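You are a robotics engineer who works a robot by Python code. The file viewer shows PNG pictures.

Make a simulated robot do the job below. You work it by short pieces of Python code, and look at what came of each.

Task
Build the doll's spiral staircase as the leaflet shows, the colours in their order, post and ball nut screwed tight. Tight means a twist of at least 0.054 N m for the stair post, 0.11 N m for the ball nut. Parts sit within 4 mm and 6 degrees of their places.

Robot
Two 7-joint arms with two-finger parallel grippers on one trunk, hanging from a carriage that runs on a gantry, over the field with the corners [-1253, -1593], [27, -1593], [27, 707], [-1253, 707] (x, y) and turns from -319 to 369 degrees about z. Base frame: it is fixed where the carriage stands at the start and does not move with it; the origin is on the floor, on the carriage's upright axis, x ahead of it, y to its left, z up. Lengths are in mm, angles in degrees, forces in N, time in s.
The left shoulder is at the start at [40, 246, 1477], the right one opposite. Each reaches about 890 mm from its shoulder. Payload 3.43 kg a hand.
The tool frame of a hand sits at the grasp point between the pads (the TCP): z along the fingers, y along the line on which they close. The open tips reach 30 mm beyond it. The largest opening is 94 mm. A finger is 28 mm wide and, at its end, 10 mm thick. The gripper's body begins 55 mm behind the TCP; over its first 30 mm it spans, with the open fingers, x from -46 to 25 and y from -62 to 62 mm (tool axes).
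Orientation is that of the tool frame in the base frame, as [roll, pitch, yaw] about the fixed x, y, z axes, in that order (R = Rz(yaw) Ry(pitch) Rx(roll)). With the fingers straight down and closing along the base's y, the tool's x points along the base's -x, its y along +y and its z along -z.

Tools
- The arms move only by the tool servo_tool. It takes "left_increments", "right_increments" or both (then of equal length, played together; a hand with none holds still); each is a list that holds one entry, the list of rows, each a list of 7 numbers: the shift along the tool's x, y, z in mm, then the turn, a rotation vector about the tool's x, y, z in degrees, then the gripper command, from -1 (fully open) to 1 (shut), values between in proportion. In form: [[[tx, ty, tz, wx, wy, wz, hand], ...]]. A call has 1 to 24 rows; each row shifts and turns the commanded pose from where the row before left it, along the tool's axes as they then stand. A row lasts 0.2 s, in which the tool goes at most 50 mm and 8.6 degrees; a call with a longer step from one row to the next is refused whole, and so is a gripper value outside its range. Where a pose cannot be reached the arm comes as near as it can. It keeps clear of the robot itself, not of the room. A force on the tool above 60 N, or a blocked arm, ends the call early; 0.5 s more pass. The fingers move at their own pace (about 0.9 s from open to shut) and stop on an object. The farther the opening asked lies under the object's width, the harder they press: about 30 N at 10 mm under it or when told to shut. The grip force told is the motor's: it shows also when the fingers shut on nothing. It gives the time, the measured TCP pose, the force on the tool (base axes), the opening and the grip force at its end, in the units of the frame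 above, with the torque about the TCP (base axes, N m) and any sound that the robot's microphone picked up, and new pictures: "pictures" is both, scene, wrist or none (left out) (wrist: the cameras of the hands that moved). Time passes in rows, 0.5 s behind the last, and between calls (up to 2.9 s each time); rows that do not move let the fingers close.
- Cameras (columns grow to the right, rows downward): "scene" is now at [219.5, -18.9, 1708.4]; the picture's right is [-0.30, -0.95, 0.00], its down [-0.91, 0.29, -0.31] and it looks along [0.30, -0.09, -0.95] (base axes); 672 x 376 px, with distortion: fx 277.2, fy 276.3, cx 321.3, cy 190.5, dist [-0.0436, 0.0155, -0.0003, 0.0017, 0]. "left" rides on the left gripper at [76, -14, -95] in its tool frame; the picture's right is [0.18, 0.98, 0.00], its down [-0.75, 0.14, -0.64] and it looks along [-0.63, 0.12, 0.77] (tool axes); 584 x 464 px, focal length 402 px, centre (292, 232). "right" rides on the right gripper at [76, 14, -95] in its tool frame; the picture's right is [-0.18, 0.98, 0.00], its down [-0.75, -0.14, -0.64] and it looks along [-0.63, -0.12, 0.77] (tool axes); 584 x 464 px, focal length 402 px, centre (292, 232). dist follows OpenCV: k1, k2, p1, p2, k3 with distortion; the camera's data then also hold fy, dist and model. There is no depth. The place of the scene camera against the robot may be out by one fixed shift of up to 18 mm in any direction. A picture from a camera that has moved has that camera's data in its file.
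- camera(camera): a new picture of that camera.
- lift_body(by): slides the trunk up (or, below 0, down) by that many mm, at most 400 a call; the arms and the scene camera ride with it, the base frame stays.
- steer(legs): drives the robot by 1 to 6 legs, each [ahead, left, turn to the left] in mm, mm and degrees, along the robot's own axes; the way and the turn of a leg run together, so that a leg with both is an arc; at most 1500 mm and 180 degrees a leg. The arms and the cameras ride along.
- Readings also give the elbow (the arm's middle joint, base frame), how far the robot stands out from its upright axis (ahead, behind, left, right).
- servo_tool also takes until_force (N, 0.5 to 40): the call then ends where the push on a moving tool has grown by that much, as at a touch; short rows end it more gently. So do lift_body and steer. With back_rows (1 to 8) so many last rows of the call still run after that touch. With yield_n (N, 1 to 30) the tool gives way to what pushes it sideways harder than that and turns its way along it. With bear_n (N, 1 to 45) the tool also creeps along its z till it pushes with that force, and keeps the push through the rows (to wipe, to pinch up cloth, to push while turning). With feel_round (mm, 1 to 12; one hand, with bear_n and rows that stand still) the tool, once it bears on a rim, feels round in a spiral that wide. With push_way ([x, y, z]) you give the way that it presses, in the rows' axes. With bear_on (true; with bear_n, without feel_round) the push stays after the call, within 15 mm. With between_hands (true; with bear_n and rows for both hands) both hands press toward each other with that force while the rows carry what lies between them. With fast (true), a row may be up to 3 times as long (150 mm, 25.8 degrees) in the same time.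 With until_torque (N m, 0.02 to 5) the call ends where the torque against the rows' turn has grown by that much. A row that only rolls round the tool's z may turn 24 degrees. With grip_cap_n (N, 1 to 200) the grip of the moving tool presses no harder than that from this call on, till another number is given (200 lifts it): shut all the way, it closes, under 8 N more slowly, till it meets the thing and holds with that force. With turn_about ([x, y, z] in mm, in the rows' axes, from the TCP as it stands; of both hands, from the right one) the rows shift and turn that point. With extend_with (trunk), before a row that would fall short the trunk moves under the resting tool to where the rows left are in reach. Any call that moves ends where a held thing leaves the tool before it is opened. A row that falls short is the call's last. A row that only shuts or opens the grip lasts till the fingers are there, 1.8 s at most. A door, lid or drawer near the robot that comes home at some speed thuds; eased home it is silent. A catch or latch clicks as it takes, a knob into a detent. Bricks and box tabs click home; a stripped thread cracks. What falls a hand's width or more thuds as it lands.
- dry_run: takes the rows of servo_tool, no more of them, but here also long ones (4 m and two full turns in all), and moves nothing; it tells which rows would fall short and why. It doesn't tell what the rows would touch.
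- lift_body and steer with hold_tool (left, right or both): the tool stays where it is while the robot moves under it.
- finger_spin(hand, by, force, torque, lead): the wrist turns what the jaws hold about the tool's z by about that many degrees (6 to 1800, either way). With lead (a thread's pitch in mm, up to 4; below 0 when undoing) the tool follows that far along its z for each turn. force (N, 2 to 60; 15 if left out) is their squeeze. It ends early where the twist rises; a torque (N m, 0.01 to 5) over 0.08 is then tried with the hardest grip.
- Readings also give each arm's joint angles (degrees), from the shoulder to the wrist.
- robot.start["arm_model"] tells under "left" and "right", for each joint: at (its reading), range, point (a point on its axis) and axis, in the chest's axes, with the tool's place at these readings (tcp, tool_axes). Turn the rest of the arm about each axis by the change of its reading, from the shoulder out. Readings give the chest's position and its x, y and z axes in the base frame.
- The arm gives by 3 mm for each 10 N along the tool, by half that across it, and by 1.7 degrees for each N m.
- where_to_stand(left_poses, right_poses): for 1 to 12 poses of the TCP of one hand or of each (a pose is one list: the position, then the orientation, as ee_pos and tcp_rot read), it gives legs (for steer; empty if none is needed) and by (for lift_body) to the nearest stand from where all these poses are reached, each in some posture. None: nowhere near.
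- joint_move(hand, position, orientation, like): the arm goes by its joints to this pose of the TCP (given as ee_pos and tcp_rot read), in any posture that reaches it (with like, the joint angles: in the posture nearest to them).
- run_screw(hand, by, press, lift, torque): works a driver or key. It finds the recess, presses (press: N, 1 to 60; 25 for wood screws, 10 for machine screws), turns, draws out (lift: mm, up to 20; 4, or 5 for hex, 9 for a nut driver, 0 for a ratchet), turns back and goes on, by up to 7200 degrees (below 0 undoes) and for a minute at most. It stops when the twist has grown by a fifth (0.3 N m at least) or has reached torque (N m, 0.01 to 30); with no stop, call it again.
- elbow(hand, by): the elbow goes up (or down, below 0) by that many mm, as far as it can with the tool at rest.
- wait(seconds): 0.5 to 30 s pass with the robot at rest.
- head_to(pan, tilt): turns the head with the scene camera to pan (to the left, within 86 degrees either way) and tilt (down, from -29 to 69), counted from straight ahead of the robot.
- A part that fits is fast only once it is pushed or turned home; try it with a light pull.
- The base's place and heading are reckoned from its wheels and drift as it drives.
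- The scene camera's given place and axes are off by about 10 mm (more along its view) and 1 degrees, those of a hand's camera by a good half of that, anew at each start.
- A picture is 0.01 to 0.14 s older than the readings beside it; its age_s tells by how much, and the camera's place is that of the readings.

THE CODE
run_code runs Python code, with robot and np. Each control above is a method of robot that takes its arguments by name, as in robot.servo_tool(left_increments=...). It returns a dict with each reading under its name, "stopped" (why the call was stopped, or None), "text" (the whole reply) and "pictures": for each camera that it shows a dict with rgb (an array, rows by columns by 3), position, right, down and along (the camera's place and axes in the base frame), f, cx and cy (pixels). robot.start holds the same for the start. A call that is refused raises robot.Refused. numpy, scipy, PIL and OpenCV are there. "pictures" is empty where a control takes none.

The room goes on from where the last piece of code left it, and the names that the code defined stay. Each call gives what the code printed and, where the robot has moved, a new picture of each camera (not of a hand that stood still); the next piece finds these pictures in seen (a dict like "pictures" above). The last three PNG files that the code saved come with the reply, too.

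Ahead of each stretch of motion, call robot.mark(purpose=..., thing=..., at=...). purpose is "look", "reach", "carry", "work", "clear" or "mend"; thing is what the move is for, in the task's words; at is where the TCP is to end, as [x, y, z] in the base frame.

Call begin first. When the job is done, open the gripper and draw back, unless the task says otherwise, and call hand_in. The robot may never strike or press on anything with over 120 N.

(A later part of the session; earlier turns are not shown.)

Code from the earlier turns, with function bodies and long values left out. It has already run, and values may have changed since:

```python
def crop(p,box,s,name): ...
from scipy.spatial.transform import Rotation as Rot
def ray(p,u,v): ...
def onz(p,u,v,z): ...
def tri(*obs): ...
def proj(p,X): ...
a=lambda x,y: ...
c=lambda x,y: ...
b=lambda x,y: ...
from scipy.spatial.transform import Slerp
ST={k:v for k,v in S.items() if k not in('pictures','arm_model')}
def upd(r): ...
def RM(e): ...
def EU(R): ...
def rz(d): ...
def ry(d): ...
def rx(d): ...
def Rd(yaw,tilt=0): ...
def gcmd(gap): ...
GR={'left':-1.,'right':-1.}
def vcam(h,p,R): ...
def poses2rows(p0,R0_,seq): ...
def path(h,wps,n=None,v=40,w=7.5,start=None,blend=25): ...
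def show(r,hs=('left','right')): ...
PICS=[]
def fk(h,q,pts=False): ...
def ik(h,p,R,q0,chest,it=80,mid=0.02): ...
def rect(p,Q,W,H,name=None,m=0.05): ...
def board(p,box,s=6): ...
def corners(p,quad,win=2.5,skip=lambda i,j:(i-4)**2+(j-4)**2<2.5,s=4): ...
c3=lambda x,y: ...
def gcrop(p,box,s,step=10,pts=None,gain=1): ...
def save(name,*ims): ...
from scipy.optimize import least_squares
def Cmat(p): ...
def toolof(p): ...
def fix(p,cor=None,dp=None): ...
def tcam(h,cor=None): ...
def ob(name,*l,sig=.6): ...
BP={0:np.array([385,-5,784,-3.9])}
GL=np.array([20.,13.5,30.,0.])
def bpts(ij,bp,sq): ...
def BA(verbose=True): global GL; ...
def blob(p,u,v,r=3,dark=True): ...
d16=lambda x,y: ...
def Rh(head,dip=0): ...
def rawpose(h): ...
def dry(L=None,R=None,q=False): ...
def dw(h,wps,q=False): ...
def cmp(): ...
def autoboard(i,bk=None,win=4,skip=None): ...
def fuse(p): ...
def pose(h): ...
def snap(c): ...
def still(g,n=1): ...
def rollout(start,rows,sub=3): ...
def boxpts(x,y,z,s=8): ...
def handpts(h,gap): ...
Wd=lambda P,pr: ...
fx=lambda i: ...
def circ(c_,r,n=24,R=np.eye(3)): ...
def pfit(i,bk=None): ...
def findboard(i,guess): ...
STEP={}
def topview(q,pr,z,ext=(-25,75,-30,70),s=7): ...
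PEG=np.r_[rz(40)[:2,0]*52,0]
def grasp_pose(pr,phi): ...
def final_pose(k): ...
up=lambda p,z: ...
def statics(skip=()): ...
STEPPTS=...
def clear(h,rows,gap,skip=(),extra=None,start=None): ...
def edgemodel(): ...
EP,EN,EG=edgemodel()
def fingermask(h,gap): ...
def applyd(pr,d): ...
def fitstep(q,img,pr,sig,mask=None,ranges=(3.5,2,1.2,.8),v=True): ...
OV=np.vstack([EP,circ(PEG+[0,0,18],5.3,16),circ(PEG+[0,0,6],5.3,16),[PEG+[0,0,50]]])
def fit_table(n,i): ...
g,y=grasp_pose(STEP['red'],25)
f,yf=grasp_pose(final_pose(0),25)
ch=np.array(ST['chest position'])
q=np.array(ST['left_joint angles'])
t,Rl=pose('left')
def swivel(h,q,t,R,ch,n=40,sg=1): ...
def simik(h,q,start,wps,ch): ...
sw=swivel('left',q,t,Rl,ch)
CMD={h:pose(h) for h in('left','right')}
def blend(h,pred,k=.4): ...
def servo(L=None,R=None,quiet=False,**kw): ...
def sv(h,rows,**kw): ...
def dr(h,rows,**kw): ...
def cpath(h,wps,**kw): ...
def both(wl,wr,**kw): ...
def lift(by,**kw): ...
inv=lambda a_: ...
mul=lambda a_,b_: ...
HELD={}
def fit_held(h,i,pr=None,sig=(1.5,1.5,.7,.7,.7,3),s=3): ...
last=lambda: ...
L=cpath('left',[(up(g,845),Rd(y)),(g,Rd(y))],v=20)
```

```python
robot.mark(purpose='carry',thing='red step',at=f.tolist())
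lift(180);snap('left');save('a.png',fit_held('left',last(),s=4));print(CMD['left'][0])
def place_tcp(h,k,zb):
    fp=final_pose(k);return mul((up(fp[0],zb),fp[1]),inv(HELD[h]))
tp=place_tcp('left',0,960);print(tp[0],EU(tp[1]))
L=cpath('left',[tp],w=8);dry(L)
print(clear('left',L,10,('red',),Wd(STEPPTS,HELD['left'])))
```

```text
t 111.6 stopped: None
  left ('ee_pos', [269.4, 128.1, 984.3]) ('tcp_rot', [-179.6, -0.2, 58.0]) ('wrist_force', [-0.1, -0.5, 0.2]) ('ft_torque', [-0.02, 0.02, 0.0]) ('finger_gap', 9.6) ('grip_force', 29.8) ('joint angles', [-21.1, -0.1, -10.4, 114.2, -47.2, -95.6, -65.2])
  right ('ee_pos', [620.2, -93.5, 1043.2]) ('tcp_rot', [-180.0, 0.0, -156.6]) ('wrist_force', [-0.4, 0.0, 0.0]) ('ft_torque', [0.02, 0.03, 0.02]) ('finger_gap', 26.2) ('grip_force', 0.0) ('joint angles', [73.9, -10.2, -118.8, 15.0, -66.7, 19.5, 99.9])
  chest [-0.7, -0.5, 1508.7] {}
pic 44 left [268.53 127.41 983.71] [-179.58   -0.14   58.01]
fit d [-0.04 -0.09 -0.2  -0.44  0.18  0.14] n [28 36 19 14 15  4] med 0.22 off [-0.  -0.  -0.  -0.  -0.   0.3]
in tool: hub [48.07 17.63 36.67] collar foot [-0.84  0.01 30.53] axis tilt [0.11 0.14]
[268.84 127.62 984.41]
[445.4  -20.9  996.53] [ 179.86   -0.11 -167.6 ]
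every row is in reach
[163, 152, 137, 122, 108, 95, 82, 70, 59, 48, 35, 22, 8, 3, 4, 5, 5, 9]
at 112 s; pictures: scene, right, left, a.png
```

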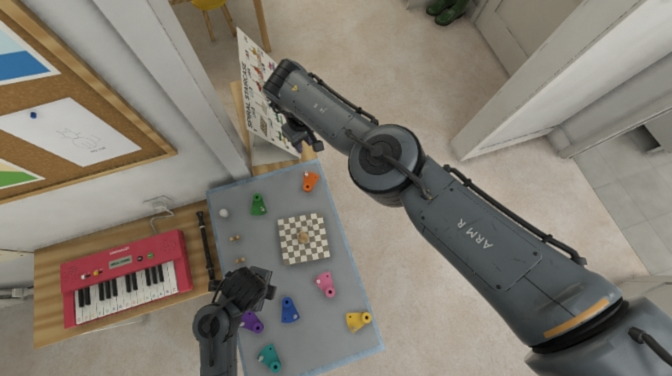

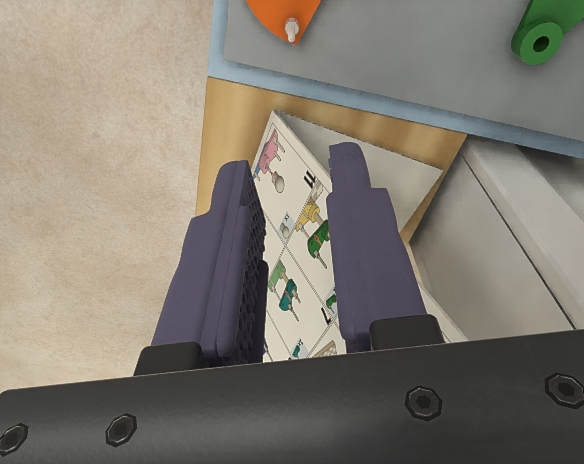

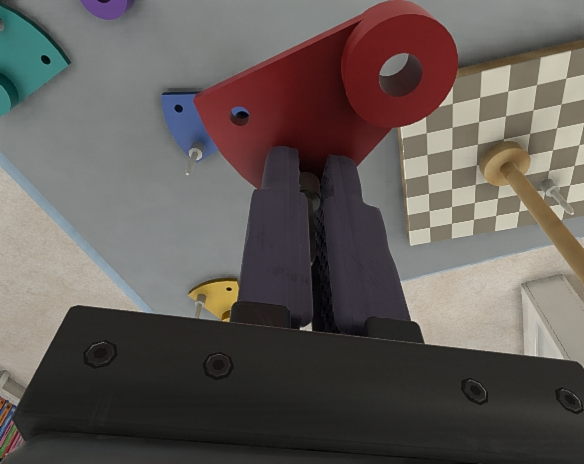

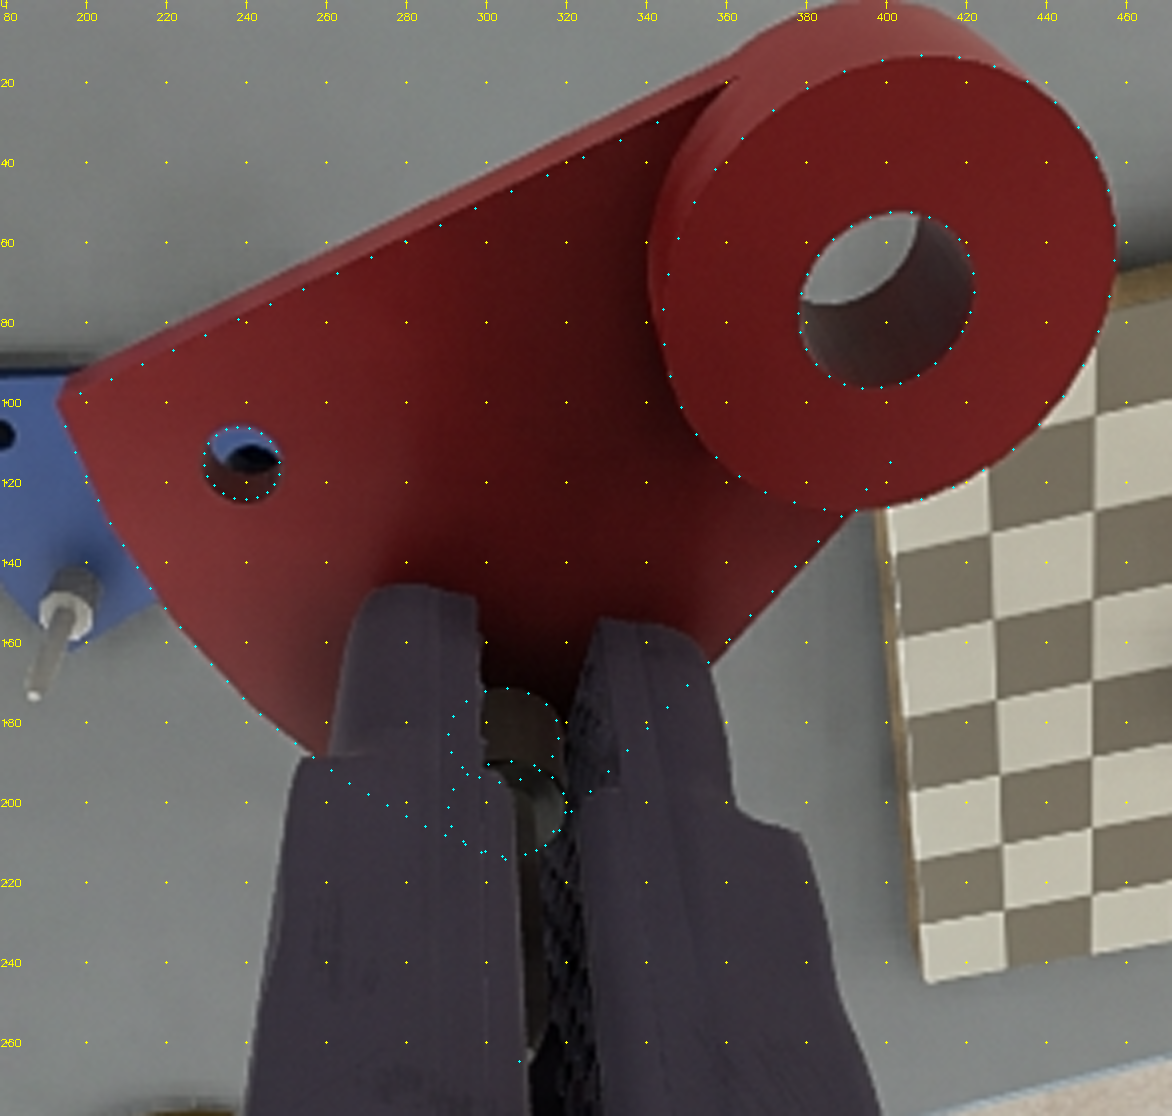

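```python
def interp(A,B,s,z=None):
    p=A[0]+(B[0]-A[0])*s
    if z is not None: p=up(p,z)
    return p,Slerp([0,1],Rot.from_matrix([A[1],B[1]]))(s).as_matrix()
tp=place_tcp('left',0,957)
L=cpath('left',[interp(CMD['left'],tp,.55,1003),interp(CMD['left'],tp,.93,1002),tp],w=8)
cl=clear('left',L,10,('red',),Wd(STEPPTS,HELD['left']));print(cl)
def base_seen(i,win=4):
    "base pose as this picture (with its own pose reading) sees it"
    bk=max(BP);ij,uv=autoboard(i,bk,win);q=fix(i)
    if len(ij)<5: return None
    s=least_squares(lambda d:np.r_[(proj(q,bpts(ij,BP[bk]+d,GL[0]))-uv).ravel()/.3,d/[5,5,.5,5]],np.zeros(4),loss='soft_l1')
    print('base d',s.x,'rms %.2f'%(np.sqrt((s.fun[:-4]**2).mean())*.3));return BP[bk]+s.x
def misalign(h,i,k,bp):
    pr=mul(PICS[i]['tcp'],HELD[h]);hole=Wd(np.array([52,0,0.]),pr)
    print('hub bottom',pr[0],'off post',pr[0][:2]-bp[:2],'hole off peg',hole[:2]-bp[:2]-rz(bp[3]-40+40*k)[:2,0]*52,'tilt',np.degrees(pr[1][:2,2]));return pr
if dry(L) and min(cl)>=5:
    servo(L);p=snap('left');im=fit_held('left',last());bp=base_seen(last())
    if bp is not None: misalign('left',last(),0,bp)
    save('a.png',im)
```

```text
[163, 152, 137, 123, 109, 96, 84, 71, 60, 49, 37, 25, 14, 12, 12, 11, 8, 9]
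every row is in reach
t 115.6 stopped: None
  left ('ee_pos', [444.3, -19.3, 993.5]) ('tcp_rot', [179.9, -0.3, -167.6]) ('wrist_force', [0.4, -0.4, 0.2]) ('ft_torque', [-0.02, 0.04, -0.02]) ('finger_gap', 9.6) ('grip_force', 30.4) ('joint angles', [13.6, -8.8, -34.9, 77.5, 13.2, -94.0, 35.0])
  chest [-0.7, -0.5, 1508.8] {"left joints allow a turn about the tool's z of": [80.0, -20.0]}
pic 45 left [443.98 -19.91 993.36] [ 179.92   -0.26 -167.67]
fit d [-0.04  0.05  0.07  0.04  0.08  0.13] n [28 37 19 14 18  4] med 0.23 off [-0.   -0.   -0.1  -0.05 -0.    0.2 ]
in tool: hub [48.09 17.59 36.57] collar foot [-0.86  0.08 30.46] axis tilt [0.1  0.06]
board 45 3 [ 0.86 -0.81]
at 116 s; pictures: scene, left, a.png
```

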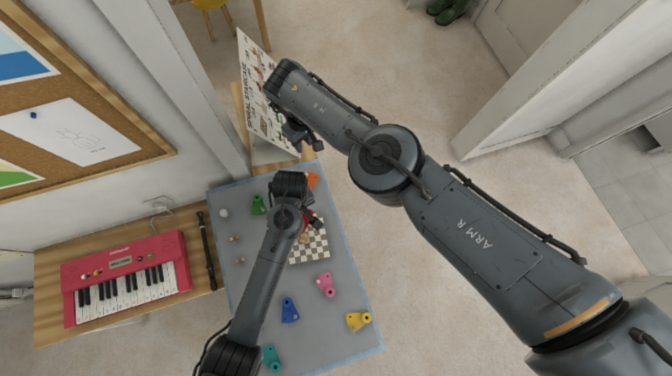

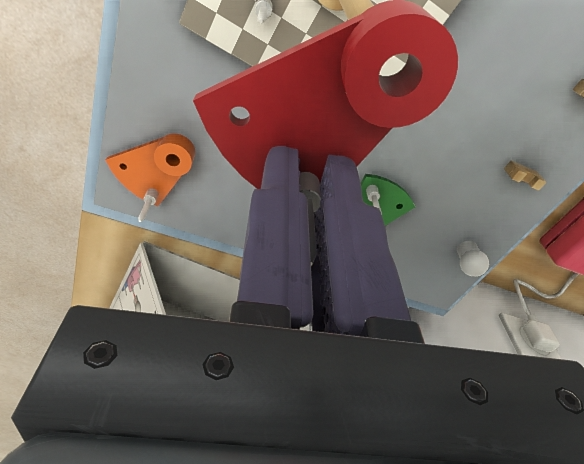

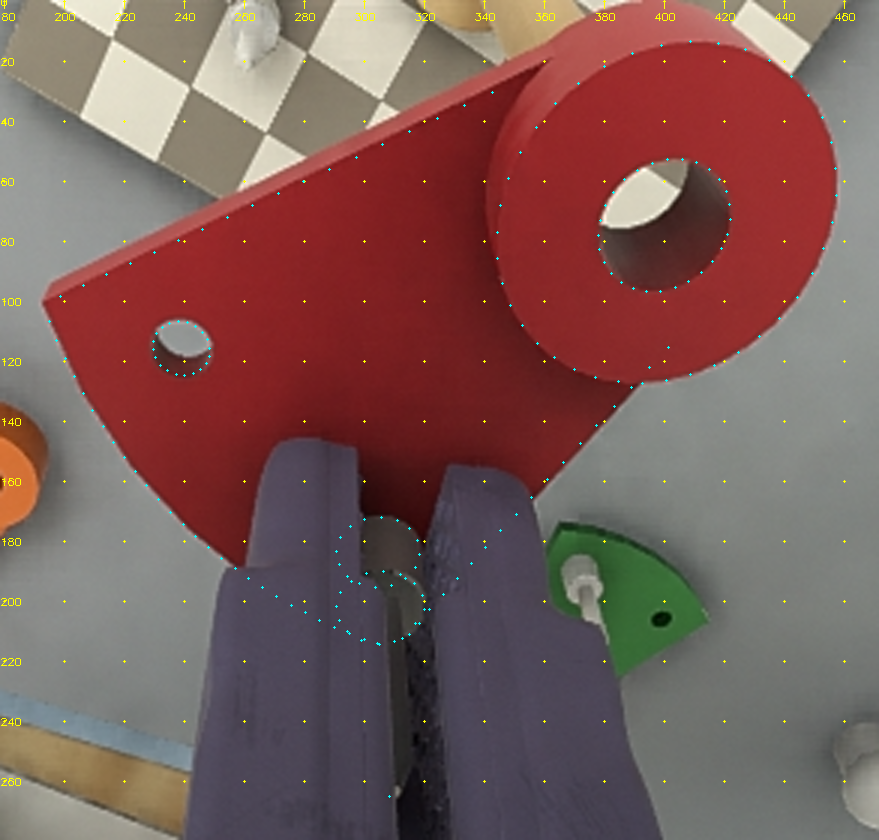

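```python
def base_seen(i,win=4,sig=(2,2,.3,.3)):
    bk=max(BP);ij,uv=autoboard(i,bk,win);q=fix(i)
    if len(ij)<2: return BP[bk].copy()
    s=least_squares(lambda d:np.r_[(proj(q,bpts(ij,BP[bk]+d,GL[0]))-uv).ravel()/.3,d/np.array(sig)],np.zeros(4),loss='soft_l1')
    print('base d',s.x,'rms %.2f'%(np.sqrt((s.fun[:-4]**2).mean())*.3));return BP[bk]+s.x
def shift_rows(h,d,n=1,dyaw=0):
    p,R=CMD[h];c_=Wd(HELD[h][0],CMD[h]) if h in HELD else p
    return poses2rows(p,R,[(c_+rz(dyaw*(k+1)/n)@(p-c_)+np.array(d)*(k+1)/n,rz(dyaw*(k+1)/n)@R,GR[h]) for k in range(n)])
bp=base_seen(45);pr=misalign('left',45,0,bp)
d=(bp[:2]+BP[1][:2])/2-pr[0][:2];print(d)
L=shift_rows('left',[*d,-3])+shift_rows('left',[0,0,-(pr[0][2]-3-942)],3)
servo(L,until_force=3);p=snap('left');im=fit_held('left',last());bp=base_seen(last());pr=misalign('left',last(),0,bp)
def postpts(bp): return np.vstack([circ(bp[:3]+[0,0,168],2.1,12),circ(bp[:3]+[0,0,153],6,24)]+[circ(bp[:3]+[0,0,z],6,16) for z in(30,70)]+[bp[:3]+rz(bp[3]-40)[:,0]*52+[0,0,44]])
save('a.png',gcrop(p,(240,0,470,130),7,20,pts=proj(fix(p),postpts(bp))))
```

```text
board 45 3 [ 0.86 -0.81]
base d [-0.67  0.45 -0.   -0.07] rms 0.06
hub bottom [393.07 -12.98 957.03] off post [-0.84  0.49] hole off peg [-0.75  0.57] tilt [0.16 0.01]
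[ 1.18 -0.72]
t 116.7 stopped: None
  left ('ee_pos', [446.0, -19.9, 978.9]) ('tcp_rot', [-180.0, -0.3, -167.8]) ('wrist_force', [0.0, -0.1, 0.1]) ('ft_torque', [-0.01, -0.01, 0.02]) ('finger_gap', 9.6) ('grip_force', 30.4) ('joint angles', [13.7, -9.4, -34.3, 74.7, 12.9, -91.5, 34.7])
  chest [-0.7, -0.5, 1508.8] {"left joints allow a turn about the tool's z of": [360.0, 0.0]}
pic 46 left [445.66 -20.74 978.95] [-179.99   -0.31 -167.81]
fit d [ 0.01  0.03 -0.08 -0.07 -0.07 -0.02] n [28 36 19 14 18  4] med 0.27 off [ 0.1  -0.   -0.2  -0.   -0.    0.25]
in tool: hub [48.06 17.59 36.65] collar foot [-0.89  0.07 30.55] axis tilt [0.07 0.15]
board 46 3 [-0.54 -1.7 ]
base d [-0.8  -0.59 -0.01 -0.07] rms 0.04
hub bottom [394.78 -13.74 942.55] off post [0.99 0.78] hole off peg [0.98 0.76] tilt [0.2 0.2]
at 117 s; pictures: scene, left, a.png
```

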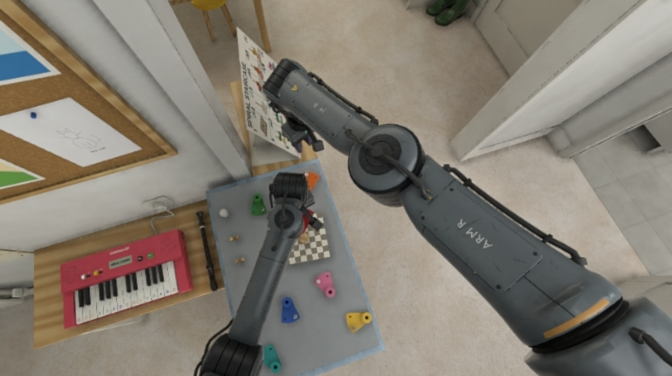

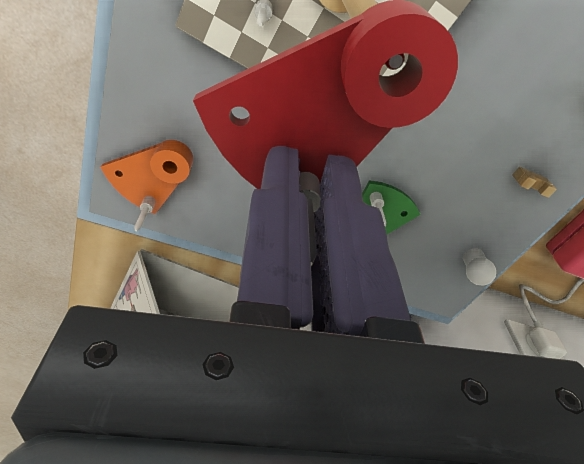

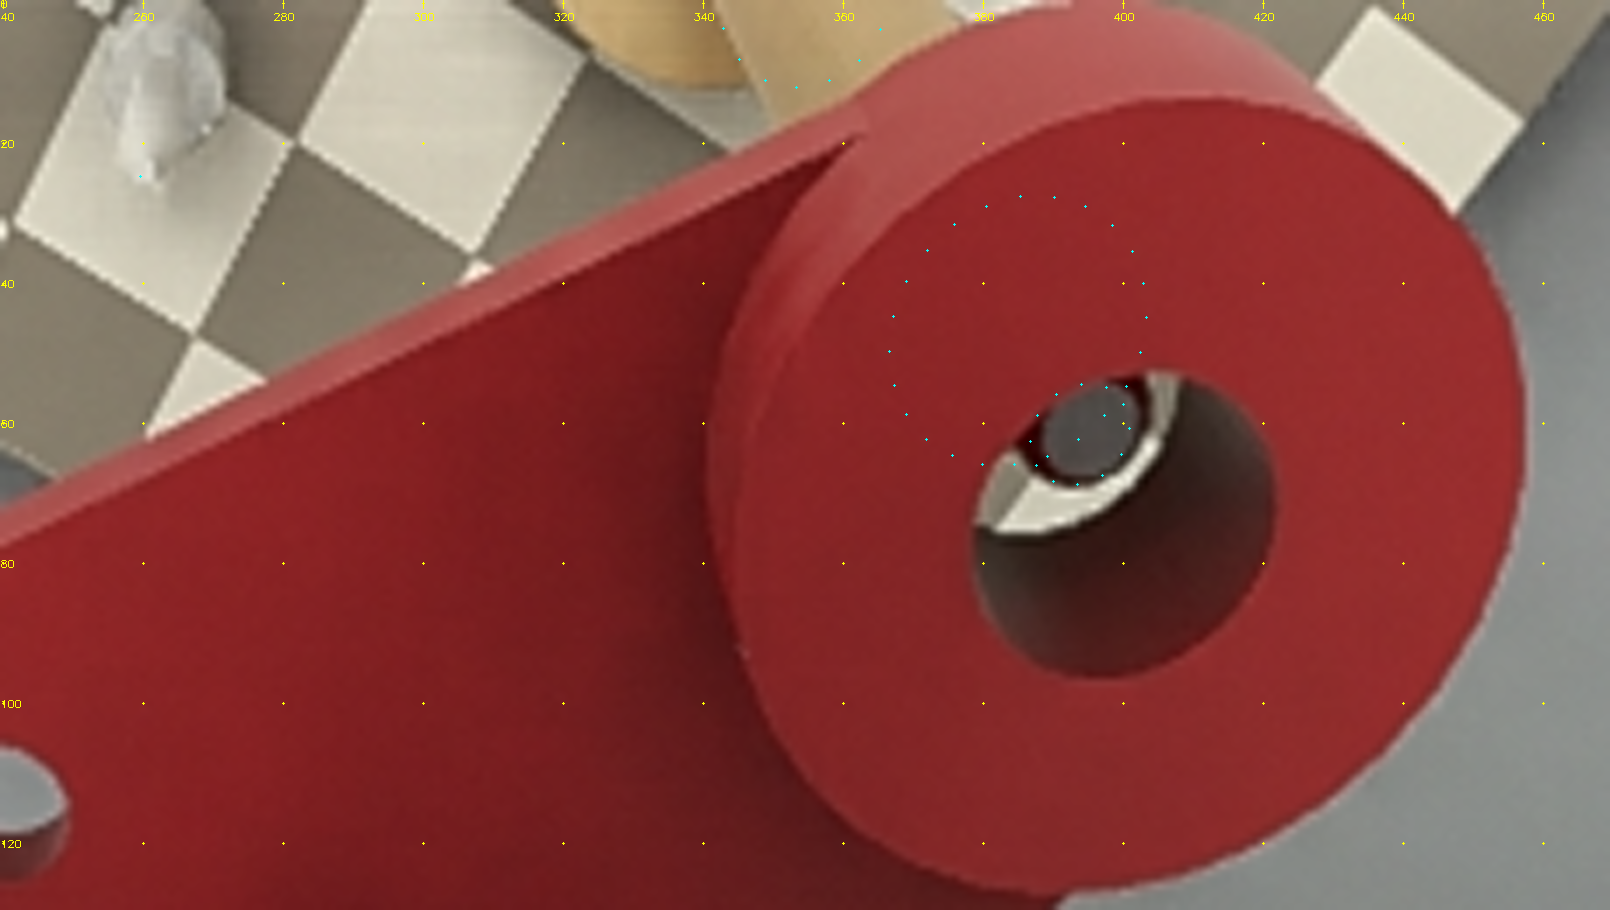

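```python
def tip_off(h,i,u,v):
    pr=mul(PICS[i]['tcp'],HELD[h]);X=onz(fix(i),u,v,952.3);d=(X-Wd(np.array([0,0,952.3-pr[0][2]]),pr))[:2];print('tip',X,'shift',d);return d
d=tip_off('left',46,395.3,61.3)
L=shift_rows('left',[*d,-1.5])+shift_rows('left',[0,0,-24],6)
r=servo(L,until_force=3);p=snap('left');im=fit_held('left',last());bp=base_seen(last());pr=misalign('left',last(),0,bp)
save('a.png',gcrop(p,(240,0,470,130),7,20,pts=proj(fix(p),postpts(bp))))
```

```text
tip [393.51 -14.14 952.3 ] shift [-1.3  -0.43]
t 118.0 stopped: stopped in row 4 (left hand): the force on the tool changed by as much as was asked; the commanded pose now lies on the row's line, as far along as the tool got
  left ('ee_pos', [446.4, -20.7, 972.4]) ('tcp_rot', [-180.0, -0.3, -167.8]) ('wrist_force', [-0.4, -0.4, 0.6]) ('ft_torque', [0.0, 0.0, 0.0]) ('finger_gap', 9.6) ('grip_force', 29.9) ('joint angles', [13.6, -9.6, -34.2, 73.6, 12.9, -90.5, 34.6])
  chest [-0.7, -0.5, 1508.8] {"left joints allow a turn about the tool's z of": [360.0, -10.0], 'stopped in row 4 (left hand)': "the force on the tool changed by as much as was asked; the commanded pose now lies on the row's line, as far along as the tool got"}
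pic 47 left [444.93 -21.38 972.31] [ 179.93   -0.32 -167.81]
fit d [-0.03  0.06 -0.16 -0.15 -0.11 -0.15] n [28 37 19 14 18  4] med 0.19 off [ 0.1  -0.   -0.1  -0.    0.1   0.35]
in tool: hub [47.99 17.74 36.81] collar foot [-0.91  0.11 30.71] axis tilt [-0.01  0.33]
board 47 2 [ 0.08 -1.88]
base d [-1.05 -0.23 -0.   -0.05] rms 0.04
hub bottom [394.06 -14.17 935.79] off post [ 0.53 -0.01] hole off peg [ 0.39 -0.14] tilt [0.27 0.32]
at 118 s; pictures: scene, left, a.png
```

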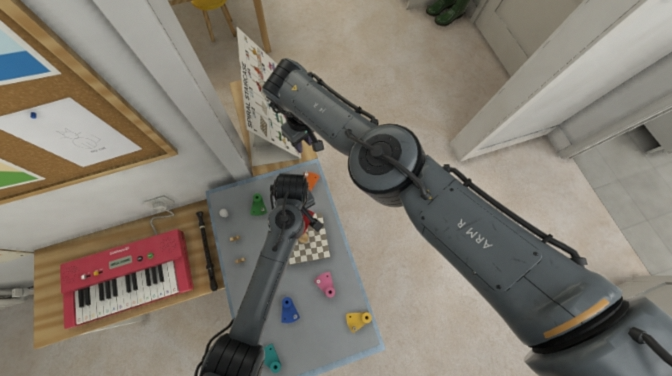

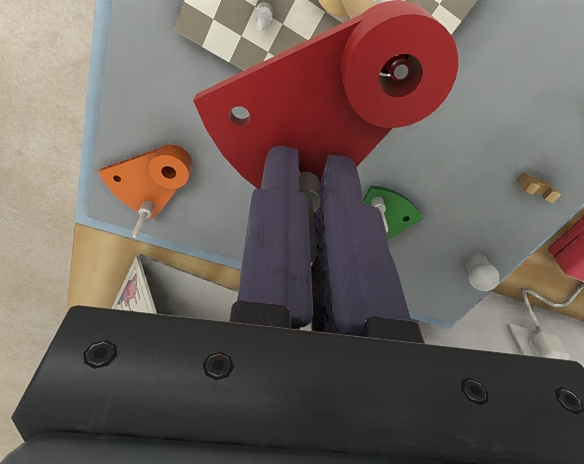

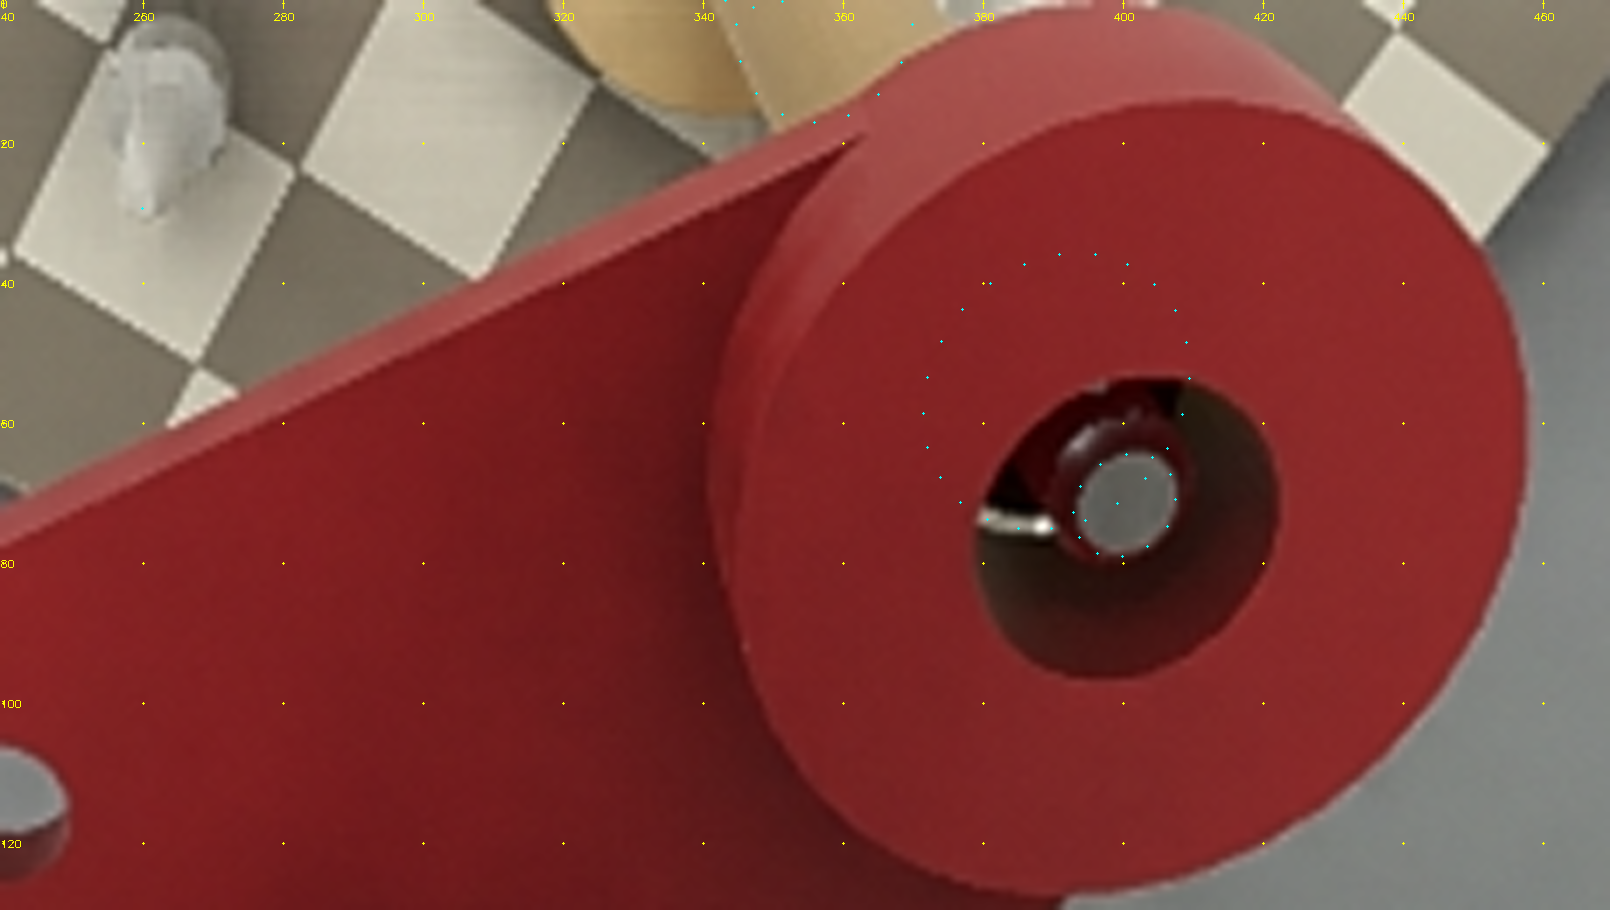

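```python
d=tip_off('left',47,400.4,71.2)
L=shift_rows('left',[*d,0])+shift_rows('left',[0,0,-4],3)+shift_rows('left',[0,0,-16],4)
r=servo(L,until_force=3.5);p=snap('left');im=fit_held('left',last());bp=base_seen(last());pr=misalign('left',last(),0,bp)
save('a.png',gcrop(p,(240,0,470,130),7,20,pts=proj(fix(p),postpts(bp))))
```

```text
tip [393.36 -14.18 952.3 ] shift [-0.78 -0.1 ]
t 120.1 stopped: None
  left ('ee_pos', [444.6, -21.2, 952.8]) ('tcp_rot', [179.7, -0.1, -167.5]) ('wrist_force', [1.3, 1.2, 0.0]) ('ft_torque', [0.08, 0.01, -0.1]) ('finger_gap', 9.6) ('grip_force', 30.1) ('joint angles', [13.7, -10.2, -33.8, 69.8, 12.8, -87.2, 34.8])
  chest [-0.6, -0.3, 1508.8] {"left joints allow a turn about the tool's z of": [360.0, 0.0]}
pic 48 left [443.88 -21.67 952.33] [ 179.67   -0.22 -167.56]
fit d [-0.    0.01  0.01  0.05  0.11 -0.05] n [22 38 19 14 18  4] med 0.27 off [ 0.1  -0.   -0.1  -0.    0.1   0.25]
in tool: hub [47.97 17.82 36.75] collar foot [-0.92  0.13 30.7 ] axis tilt [-0.02  0.21]
board 48 3 [ 0.88 -2.25]
base d [-1.36 -0.09 -0.08  0.13] rms 0.06
hub bottom [393.02 -14.42 915.86] off post [-0.2 -0.4] hole off peg [-0.33 -0.52] tilt [ 0.26 -0.06]
at 120 s; pictures: scene, left, a.png
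```

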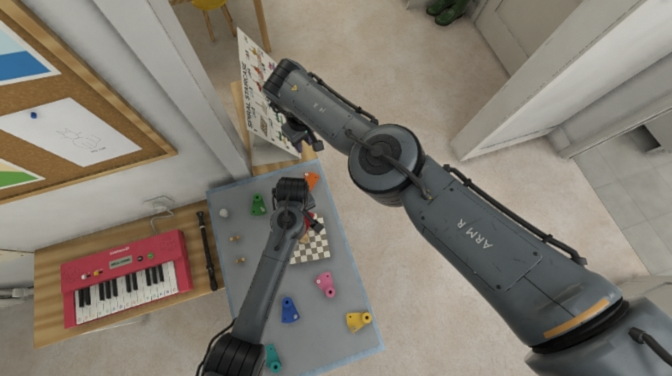

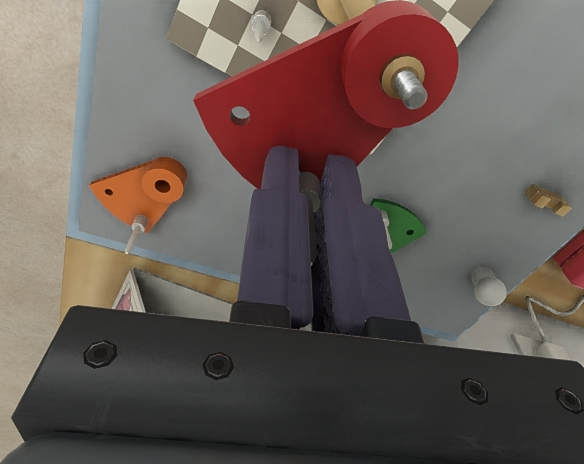

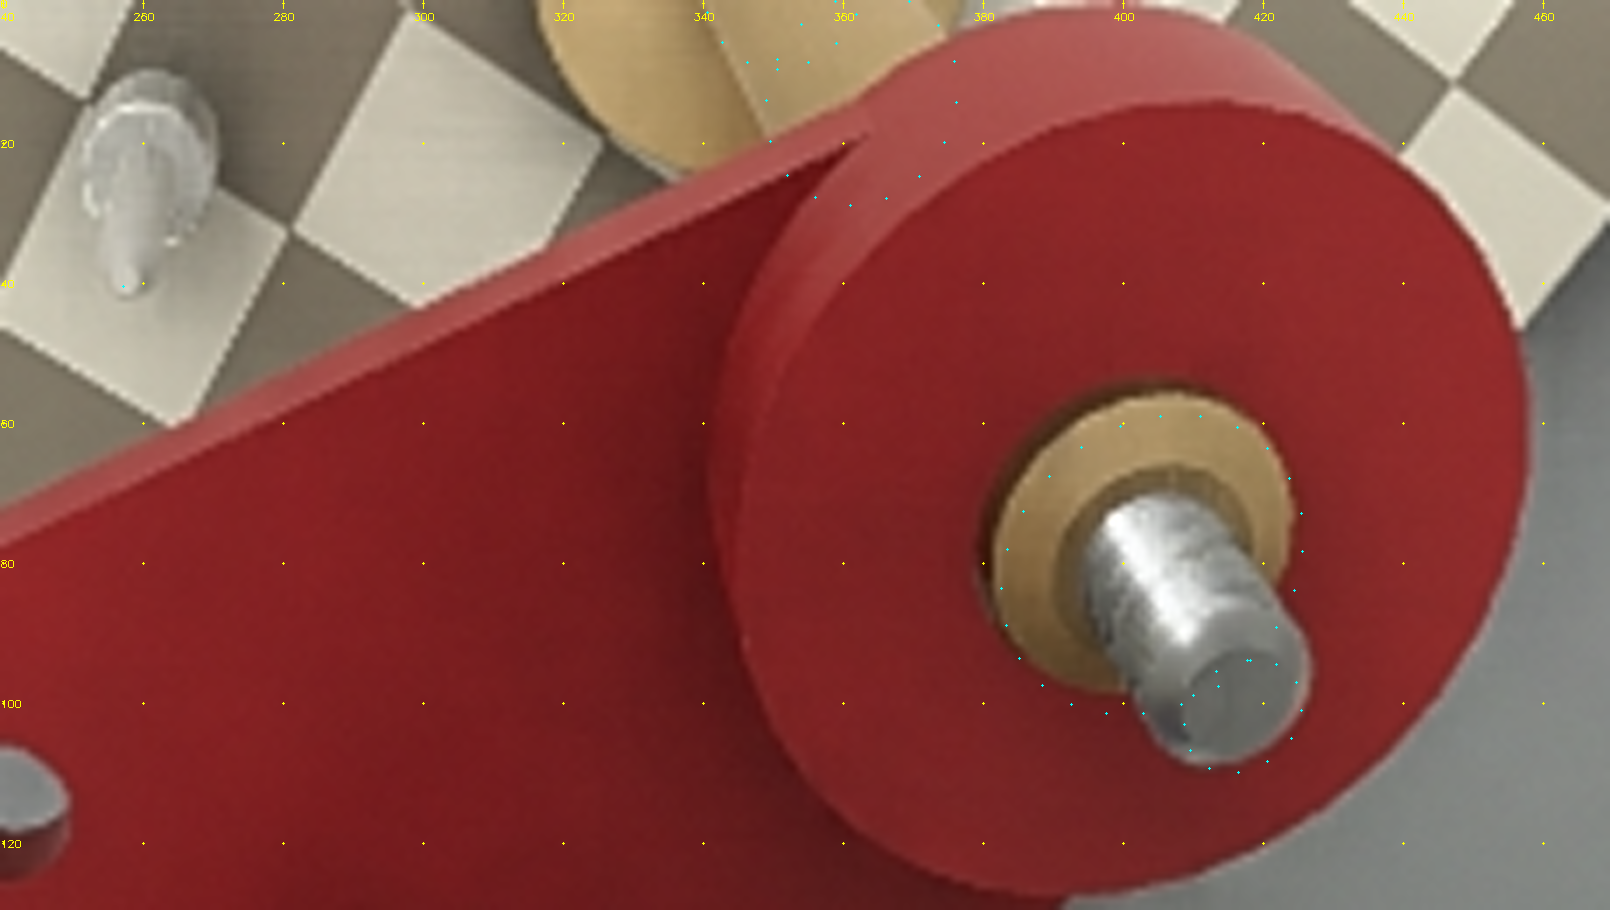

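```python
r=lift(-84,until_force=5);p=snap('left');im=fit_held('left',last());bp=base_seen(last());pr=misalign('left',last(),0,bp)
save('a.png',gcrop(p,(170,0,470,200),5,20,pts=proj(fix(p),postpts(bp))))
```

```text
t 125.8 stopped: None
  left ('ee_pos', [444.2, -22.3, 868.7]) ('tcp_rot', [179.7, -0.2, -167.4]) ('wrist_force', [-0.4, -0.3, -0.6]) ('ft_torque', [-0.03, -0.03, -0.01]) ('finger_gap', 9.6) ('grip_force', 29.8) ('joint angles', [13.7, -9.8, -33.2, 69.9, 8.2, -87.0, 38.8])
  right ('ee_pos', [620.8, -94.3, 959.7]) ('tcp_rot', [180.0, 0.0, -156.7]) ('wrist_force', [-0.5, -0.8, 0.2]) ('ft_torque', [0.04, 0.01, -0.04]) ('finger_gap', 26.2) ('grip_force', 0.0) ('joint angles', [73.8, -10.4, -120.2, 14.9, -66.2, 20.8, 100.6])
  chest [0.2, 0.3, 1426.7] {}
pic 49 left [443.98 -21.79 868.6 ] [ 179.8    -0.25 -167.39]
fit d [ 0.   -0.12  0.29  0.11  0.36 -0.79] n [12 29 20 14 18  4] med 0.24 off [-0.   -0.   -0.1  -0.    0.05  0.3 ]
in tool: hub [47.84 18.51 36.28] collar foot [-0.81  0.11 30.41] axis tilt [-0.1  -0.16]
board 49 8 [ 1.49 -2.75]
base d [-1.29  0.    0.04 -0.03] rms 0.03
hub bottom [393.07 -14.08 832.6 ] off post [-0.23 -0.16] hole off peg [-0.67 -0.55] tilt [ 0.42 -0.27]
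at 126 s; pictures: scene, right, left, a.png
```

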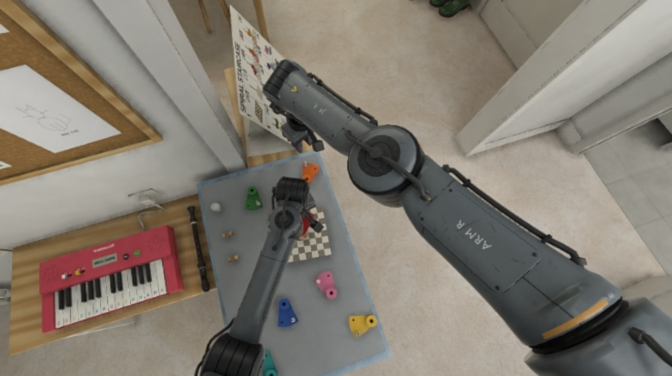

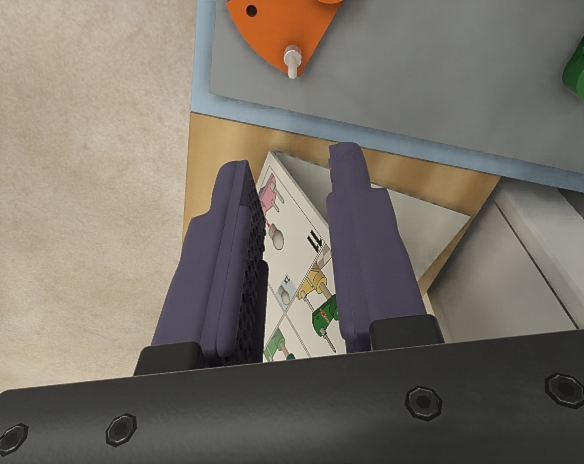

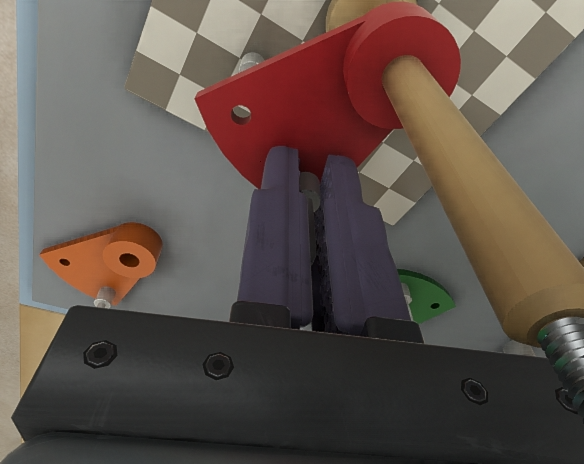

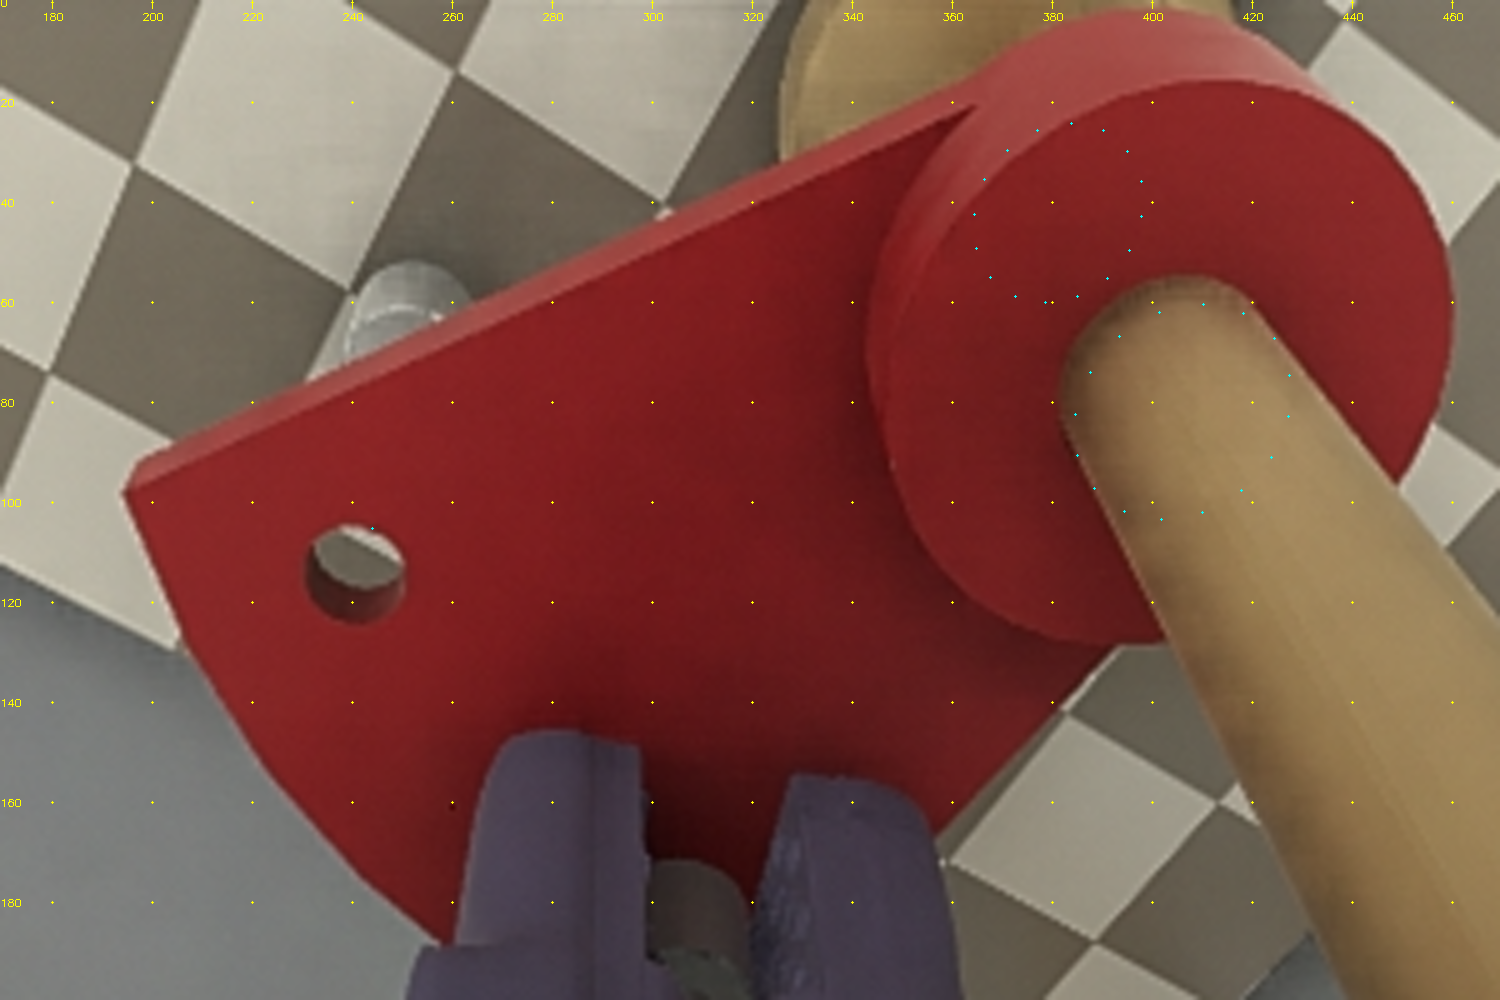

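```python
def yaw_err(pr,bp,k):
    hole=Wd(np.array([52,0,0.]),pr)[:2]-bp[:2]
    return (bp[3]-40+40*k-np.degrees(np.arctan2(hole[1],hole[0]))+180)%360-180
dy=yaw_err(pr,bp,0);print(dy)
robot.mark(purpose='carry',thing='red step',at=[444,-21,832.5])
L=shift_rows('left',[0,0,-2],1,dy*.8)+shift_rows('left',[0,0,-30],7)+shift_rows('left',[0,0,-7],4)
r=servo(L,until_force=4.5);p=snap('left');im=fit_held('left',last());bp=base_seen(last());pr=misalign('left',last(),0,bp)
save('a.png',im)
```

```text
0.9545139909470493
t 128.9 stopped: stopped in row 12 (left hand): the force on the tool changed by as much as was asked; the commanded pose now lies on the row's line, as far along as the tool got
  left ('ee_pos', [444.3, -21.3, 832.5]) ('tcp_rot', [179.9, -0.2, -166.9]) ('wrist_force', [0.5, -0.2, -0.5]) ('ft_torque', [0.0, 0.0, 0.02]) ('finger_gap', 9.6) ('grip_force', 30.1) ('joint angles', [14.9, -10.3, -32.0, 62.7, 3.0, -81.0, 43.5])
  chest [-0.9, 0.2, 1424.8] {"left joints allow a turn about the tool's z of": [360.0, 0.0], 'the left upper arm leant on something, up to 16 N': '', 'stopped in row 12 (left hand)': "the force on the tool changed by as much as was asked; the commanded pose now lies on the row's line, as far along as the tool got"}
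pic 50 left [443.83 -21.24 832.5 ] [ 179.91   -0.25 -166.92]
fit d [ 0.01  0.04 -0.04  0.04 -0.34 -0.3 ] n [15 31 15 14 18  4] med 0.18 off [-0.  -0.   0.1 -0.   0.1  0.2]
in tool: hub [47.67 18.71 36.58] collar foot [-0.87  0.09 30.46] axis tilt [0.1  0.12]
board 50 3 [ 2.37 -2.81]
base d [-1.68  0.01  0.13 -0.04] rms 0.11
hub bottom [393.   -13.78 796.16] off post [0.1  0.13] hole off peg [-0.22 -0.15] tilt [0.15 0.06]
at 129 s; pictures: scene, left, a.png
```

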